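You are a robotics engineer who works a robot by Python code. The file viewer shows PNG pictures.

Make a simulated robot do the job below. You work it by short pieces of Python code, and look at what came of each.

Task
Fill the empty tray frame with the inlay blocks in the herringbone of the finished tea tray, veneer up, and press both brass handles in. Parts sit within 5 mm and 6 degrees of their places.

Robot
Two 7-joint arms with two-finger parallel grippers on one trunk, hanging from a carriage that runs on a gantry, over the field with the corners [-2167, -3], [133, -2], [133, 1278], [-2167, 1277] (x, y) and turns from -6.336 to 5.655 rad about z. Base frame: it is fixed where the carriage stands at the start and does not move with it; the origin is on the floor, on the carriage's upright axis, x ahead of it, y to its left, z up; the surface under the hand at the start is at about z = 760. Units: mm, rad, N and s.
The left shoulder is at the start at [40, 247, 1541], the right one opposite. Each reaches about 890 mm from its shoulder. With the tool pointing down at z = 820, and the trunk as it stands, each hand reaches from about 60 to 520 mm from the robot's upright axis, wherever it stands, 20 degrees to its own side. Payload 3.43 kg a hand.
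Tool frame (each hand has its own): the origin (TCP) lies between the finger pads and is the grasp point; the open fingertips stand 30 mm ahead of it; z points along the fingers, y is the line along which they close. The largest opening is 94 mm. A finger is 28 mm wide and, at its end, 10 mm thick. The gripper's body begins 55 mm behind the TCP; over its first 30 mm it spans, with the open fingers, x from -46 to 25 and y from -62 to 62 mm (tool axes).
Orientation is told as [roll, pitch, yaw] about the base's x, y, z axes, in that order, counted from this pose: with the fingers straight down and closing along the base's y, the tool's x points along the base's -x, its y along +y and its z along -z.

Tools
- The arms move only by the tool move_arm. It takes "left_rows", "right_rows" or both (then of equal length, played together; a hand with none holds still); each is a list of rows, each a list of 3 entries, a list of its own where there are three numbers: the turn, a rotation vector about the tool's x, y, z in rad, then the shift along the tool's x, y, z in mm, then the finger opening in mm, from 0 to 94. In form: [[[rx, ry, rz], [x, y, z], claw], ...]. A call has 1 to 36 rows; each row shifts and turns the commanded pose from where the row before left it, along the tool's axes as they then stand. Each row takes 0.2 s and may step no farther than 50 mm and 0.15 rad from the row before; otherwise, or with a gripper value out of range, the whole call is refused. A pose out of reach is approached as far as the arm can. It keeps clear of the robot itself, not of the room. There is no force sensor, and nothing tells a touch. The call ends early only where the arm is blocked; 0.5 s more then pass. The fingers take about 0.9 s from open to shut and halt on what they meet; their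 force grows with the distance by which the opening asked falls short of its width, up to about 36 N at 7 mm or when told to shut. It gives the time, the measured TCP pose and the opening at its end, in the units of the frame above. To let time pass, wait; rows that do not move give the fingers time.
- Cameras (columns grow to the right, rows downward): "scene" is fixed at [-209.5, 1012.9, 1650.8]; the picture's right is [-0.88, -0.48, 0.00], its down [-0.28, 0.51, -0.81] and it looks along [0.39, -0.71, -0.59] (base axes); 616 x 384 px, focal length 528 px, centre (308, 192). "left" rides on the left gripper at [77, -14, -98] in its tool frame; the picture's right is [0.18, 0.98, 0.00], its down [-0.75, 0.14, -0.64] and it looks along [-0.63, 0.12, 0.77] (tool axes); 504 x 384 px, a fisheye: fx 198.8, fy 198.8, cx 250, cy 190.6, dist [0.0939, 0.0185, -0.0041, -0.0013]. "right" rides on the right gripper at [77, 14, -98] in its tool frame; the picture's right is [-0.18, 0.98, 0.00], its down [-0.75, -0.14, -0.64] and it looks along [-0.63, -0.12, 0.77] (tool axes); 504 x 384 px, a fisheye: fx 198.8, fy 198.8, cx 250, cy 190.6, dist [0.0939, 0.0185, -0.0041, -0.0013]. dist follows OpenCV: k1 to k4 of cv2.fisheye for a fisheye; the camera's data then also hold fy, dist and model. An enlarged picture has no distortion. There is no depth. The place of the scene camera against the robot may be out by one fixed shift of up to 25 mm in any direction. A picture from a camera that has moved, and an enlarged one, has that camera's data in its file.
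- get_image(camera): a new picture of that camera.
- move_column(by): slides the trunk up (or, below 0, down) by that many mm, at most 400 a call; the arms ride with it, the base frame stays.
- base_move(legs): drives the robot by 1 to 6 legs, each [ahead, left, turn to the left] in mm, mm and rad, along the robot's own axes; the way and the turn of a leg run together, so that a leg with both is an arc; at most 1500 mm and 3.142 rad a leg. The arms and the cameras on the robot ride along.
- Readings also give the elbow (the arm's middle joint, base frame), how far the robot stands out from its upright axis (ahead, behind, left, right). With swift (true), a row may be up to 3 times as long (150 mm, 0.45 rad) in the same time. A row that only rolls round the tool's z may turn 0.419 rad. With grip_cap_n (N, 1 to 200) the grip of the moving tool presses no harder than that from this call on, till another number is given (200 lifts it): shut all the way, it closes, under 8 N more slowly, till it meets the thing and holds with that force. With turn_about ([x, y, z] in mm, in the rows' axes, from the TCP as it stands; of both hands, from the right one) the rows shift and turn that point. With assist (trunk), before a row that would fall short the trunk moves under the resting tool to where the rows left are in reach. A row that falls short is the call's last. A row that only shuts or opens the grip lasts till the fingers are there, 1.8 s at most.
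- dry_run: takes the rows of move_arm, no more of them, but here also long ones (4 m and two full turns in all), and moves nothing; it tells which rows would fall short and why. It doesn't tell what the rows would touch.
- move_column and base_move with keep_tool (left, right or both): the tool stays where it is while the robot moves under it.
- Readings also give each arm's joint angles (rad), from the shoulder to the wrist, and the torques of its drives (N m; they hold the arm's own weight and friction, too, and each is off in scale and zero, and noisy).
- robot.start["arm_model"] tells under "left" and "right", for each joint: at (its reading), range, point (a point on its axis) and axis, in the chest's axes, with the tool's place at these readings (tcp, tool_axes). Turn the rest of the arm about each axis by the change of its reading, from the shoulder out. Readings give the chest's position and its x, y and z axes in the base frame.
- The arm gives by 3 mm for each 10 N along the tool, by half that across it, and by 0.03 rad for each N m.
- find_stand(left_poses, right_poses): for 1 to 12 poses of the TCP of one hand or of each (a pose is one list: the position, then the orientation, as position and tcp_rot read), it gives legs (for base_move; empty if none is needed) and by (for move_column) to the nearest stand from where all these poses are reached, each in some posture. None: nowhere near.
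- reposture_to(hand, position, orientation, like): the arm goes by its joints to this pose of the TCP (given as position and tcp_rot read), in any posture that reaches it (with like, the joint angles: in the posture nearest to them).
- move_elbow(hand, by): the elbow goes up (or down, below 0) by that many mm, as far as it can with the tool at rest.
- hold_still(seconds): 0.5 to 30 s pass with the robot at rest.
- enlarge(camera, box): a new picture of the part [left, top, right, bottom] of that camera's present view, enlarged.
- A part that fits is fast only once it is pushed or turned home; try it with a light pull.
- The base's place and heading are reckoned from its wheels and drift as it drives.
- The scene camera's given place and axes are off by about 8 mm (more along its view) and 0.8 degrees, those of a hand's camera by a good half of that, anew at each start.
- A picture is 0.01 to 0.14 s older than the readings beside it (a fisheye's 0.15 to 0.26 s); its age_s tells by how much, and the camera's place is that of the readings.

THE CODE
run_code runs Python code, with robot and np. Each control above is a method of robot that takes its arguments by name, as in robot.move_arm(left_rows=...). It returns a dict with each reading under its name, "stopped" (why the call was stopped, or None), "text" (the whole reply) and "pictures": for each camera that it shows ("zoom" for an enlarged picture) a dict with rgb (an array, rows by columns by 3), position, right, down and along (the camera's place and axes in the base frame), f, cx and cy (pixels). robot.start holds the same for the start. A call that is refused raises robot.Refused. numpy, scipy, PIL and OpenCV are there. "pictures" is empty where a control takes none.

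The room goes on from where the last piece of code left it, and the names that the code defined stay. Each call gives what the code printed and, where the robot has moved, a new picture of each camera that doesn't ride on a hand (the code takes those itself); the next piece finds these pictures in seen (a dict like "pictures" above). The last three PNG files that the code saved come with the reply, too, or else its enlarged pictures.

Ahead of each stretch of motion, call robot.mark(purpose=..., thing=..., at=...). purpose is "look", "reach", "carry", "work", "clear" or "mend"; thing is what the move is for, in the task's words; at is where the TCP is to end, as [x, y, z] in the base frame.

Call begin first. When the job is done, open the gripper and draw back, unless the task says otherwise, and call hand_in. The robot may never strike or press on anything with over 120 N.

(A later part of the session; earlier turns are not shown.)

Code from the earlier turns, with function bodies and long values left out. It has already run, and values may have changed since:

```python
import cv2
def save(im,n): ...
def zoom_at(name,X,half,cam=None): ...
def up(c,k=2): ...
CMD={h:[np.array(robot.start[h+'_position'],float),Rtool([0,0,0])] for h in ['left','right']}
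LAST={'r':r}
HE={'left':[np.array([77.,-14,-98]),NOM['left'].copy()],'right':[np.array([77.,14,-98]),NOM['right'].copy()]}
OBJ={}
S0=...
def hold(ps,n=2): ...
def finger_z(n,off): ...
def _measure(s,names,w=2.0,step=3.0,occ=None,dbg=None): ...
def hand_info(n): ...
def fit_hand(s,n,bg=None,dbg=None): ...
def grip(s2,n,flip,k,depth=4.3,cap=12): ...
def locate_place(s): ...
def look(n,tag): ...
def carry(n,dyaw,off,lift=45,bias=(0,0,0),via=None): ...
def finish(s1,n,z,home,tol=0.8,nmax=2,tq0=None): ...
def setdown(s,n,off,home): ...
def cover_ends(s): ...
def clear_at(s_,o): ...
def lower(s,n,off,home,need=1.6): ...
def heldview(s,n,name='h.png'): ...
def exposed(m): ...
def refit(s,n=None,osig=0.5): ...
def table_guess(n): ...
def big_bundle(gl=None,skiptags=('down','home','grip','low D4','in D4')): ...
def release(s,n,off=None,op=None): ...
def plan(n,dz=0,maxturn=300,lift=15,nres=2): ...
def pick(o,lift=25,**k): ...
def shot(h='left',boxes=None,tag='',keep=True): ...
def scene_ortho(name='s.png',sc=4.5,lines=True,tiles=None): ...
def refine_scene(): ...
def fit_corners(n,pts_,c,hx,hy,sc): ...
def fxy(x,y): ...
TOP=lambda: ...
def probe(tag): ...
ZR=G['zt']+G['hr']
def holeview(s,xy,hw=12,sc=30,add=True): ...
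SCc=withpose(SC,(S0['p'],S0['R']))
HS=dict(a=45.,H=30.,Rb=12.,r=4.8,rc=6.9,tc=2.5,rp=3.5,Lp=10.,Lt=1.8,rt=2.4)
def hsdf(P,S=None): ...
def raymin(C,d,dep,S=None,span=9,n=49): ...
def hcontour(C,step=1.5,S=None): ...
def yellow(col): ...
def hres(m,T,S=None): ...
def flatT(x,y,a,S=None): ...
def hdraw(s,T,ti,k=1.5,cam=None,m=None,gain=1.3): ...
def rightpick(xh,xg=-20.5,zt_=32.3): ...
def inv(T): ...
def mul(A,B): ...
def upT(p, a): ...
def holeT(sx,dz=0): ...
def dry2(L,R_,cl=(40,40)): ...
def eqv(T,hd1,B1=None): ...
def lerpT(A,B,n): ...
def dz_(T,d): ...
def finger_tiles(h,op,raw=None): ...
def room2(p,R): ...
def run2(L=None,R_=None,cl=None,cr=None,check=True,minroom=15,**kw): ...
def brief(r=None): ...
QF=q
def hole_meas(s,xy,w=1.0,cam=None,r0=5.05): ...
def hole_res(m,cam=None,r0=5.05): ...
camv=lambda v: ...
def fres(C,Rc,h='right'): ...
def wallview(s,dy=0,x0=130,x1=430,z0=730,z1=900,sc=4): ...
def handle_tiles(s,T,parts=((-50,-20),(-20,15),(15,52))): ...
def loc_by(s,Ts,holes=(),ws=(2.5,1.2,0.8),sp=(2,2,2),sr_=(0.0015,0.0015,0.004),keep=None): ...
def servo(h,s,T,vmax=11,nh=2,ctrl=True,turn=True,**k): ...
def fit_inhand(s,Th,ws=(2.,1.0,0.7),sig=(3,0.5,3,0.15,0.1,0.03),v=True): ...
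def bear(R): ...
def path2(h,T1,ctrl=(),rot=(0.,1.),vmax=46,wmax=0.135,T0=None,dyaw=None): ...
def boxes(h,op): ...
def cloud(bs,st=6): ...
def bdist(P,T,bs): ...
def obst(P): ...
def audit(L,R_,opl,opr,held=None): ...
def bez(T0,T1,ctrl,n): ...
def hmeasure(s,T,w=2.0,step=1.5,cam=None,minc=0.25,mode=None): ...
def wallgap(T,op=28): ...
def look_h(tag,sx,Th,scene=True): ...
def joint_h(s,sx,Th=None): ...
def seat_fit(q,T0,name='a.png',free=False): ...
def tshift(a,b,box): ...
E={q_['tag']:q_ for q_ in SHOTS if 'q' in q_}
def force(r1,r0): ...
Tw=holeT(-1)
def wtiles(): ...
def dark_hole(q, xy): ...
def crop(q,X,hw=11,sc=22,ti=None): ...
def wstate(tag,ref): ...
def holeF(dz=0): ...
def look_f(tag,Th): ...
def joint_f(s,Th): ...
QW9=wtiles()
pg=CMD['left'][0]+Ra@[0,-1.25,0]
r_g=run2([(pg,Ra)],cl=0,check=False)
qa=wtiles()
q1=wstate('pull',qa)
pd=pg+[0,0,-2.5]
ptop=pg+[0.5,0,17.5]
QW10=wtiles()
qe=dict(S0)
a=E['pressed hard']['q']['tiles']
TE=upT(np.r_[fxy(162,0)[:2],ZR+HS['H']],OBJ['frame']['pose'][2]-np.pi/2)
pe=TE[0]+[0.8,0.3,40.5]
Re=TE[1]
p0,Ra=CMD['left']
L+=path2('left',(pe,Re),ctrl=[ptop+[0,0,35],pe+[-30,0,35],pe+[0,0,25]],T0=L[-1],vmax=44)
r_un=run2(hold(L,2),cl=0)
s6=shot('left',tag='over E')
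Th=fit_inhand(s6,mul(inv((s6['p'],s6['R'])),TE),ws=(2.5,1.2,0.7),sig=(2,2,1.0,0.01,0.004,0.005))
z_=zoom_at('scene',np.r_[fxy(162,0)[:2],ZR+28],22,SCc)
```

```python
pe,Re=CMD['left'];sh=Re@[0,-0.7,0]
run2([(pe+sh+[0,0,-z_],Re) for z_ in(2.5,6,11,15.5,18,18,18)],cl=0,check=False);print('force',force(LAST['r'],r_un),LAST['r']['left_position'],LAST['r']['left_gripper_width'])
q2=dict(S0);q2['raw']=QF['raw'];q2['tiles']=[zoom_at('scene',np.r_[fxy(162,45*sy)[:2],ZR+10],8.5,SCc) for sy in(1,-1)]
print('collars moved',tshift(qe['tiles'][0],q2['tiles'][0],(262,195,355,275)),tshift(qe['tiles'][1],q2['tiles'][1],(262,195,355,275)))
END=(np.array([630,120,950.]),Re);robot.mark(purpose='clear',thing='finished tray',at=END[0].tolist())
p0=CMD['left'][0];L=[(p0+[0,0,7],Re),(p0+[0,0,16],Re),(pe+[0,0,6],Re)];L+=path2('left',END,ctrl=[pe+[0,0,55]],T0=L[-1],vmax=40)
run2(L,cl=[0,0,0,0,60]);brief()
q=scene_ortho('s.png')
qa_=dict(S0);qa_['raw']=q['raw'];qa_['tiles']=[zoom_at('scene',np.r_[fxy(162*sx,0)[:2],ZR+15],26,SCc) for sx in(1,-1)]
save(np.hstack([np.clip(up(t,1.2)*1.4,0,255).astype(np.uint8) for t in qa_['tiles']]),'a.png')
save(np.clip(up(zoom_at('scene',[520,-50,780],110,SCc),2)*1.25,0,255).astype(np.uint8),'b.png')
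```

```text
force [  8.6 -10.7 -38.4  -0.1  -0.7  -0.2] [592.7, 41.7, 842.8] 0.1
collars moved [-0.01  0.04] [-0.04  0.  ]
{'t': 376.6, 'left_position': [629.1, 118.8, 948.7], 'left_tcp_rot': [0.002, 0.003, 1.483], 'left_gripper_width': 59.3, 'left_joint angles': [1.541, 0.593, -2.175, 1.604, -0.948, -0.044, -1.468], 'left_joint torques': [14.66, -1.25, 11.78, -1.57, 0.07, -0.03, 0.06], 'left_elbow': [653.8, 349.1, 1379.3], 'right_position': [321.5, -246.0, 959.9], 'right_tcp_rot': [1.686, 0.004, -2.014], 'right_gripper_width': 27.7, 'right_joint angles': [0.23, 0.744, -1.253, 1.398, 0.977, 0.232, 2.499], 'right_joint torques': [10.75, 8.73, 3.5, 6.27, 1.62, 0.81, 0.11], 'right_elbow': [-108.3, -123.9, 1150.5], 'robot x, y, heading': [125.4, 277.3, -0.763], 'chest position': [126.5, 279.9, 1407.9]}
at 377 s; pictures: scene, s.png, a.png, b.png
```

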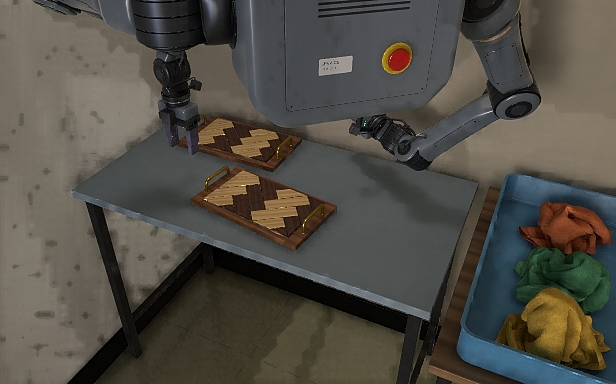

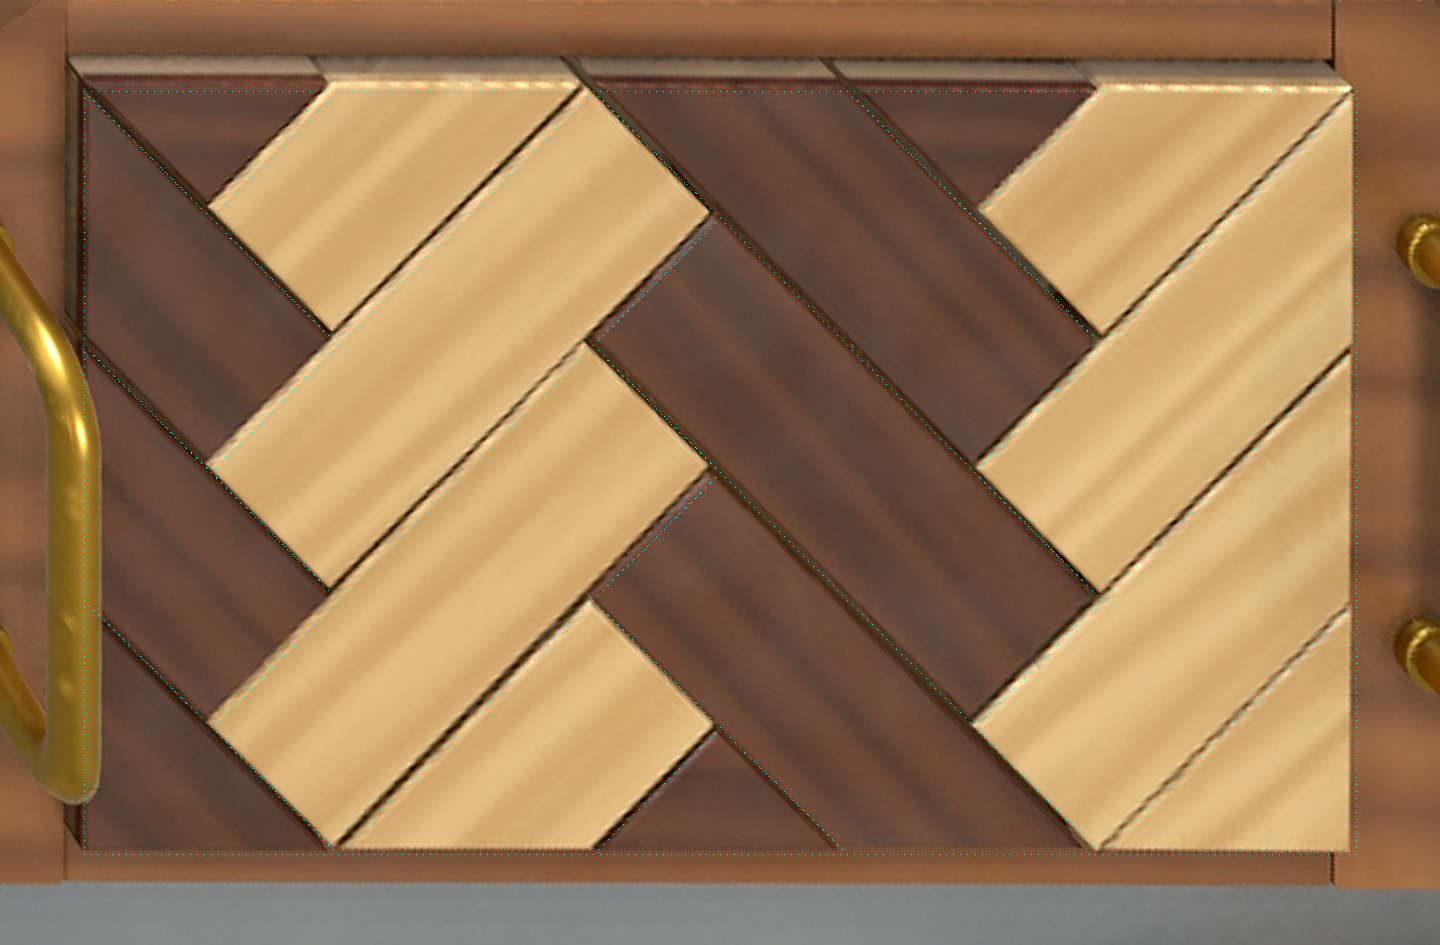

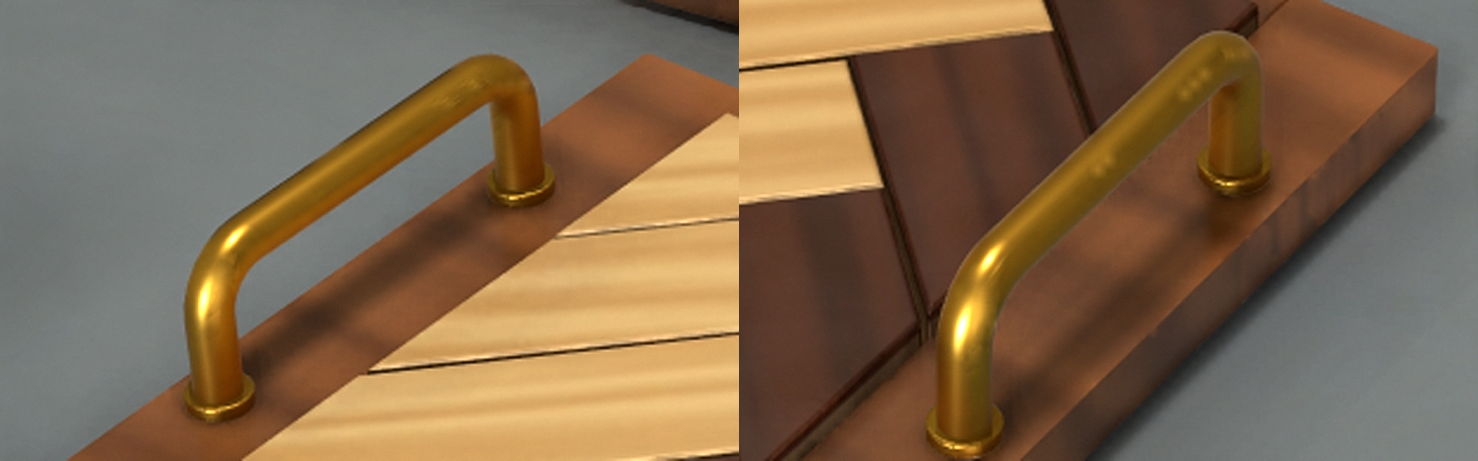

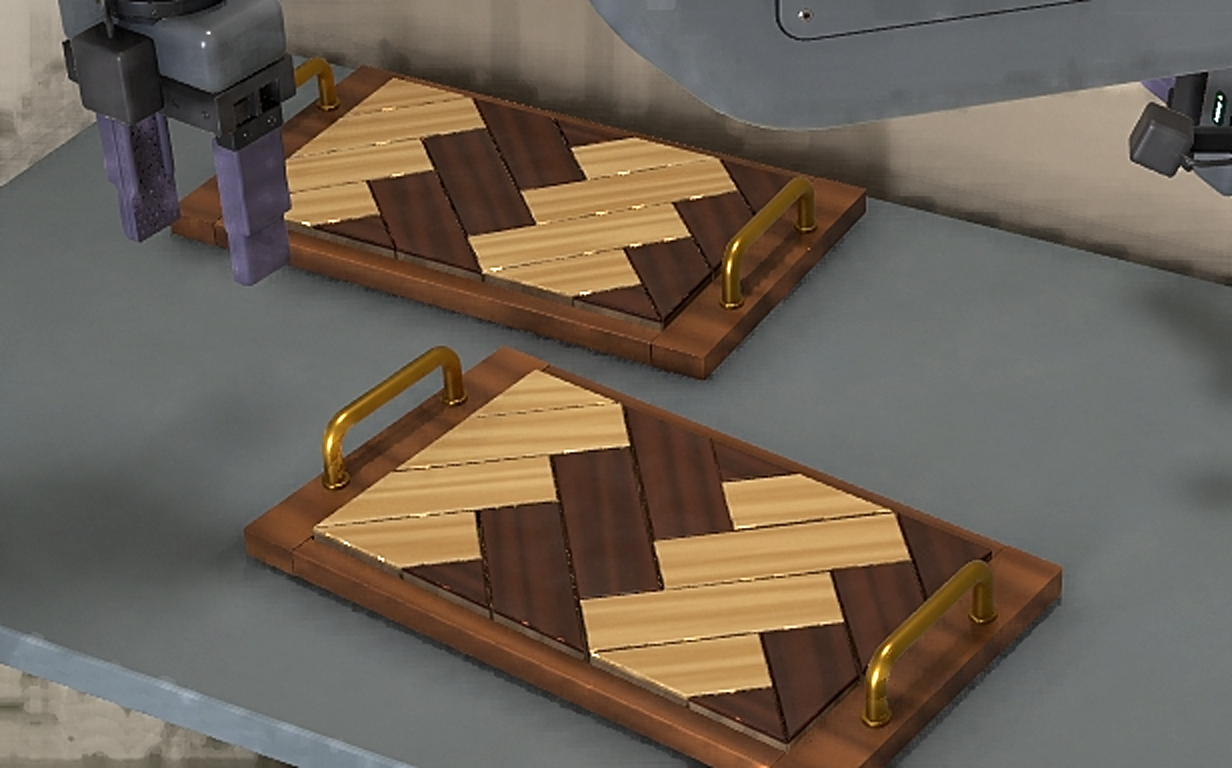

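Request:
hand_in()

```text
Handed in.
```

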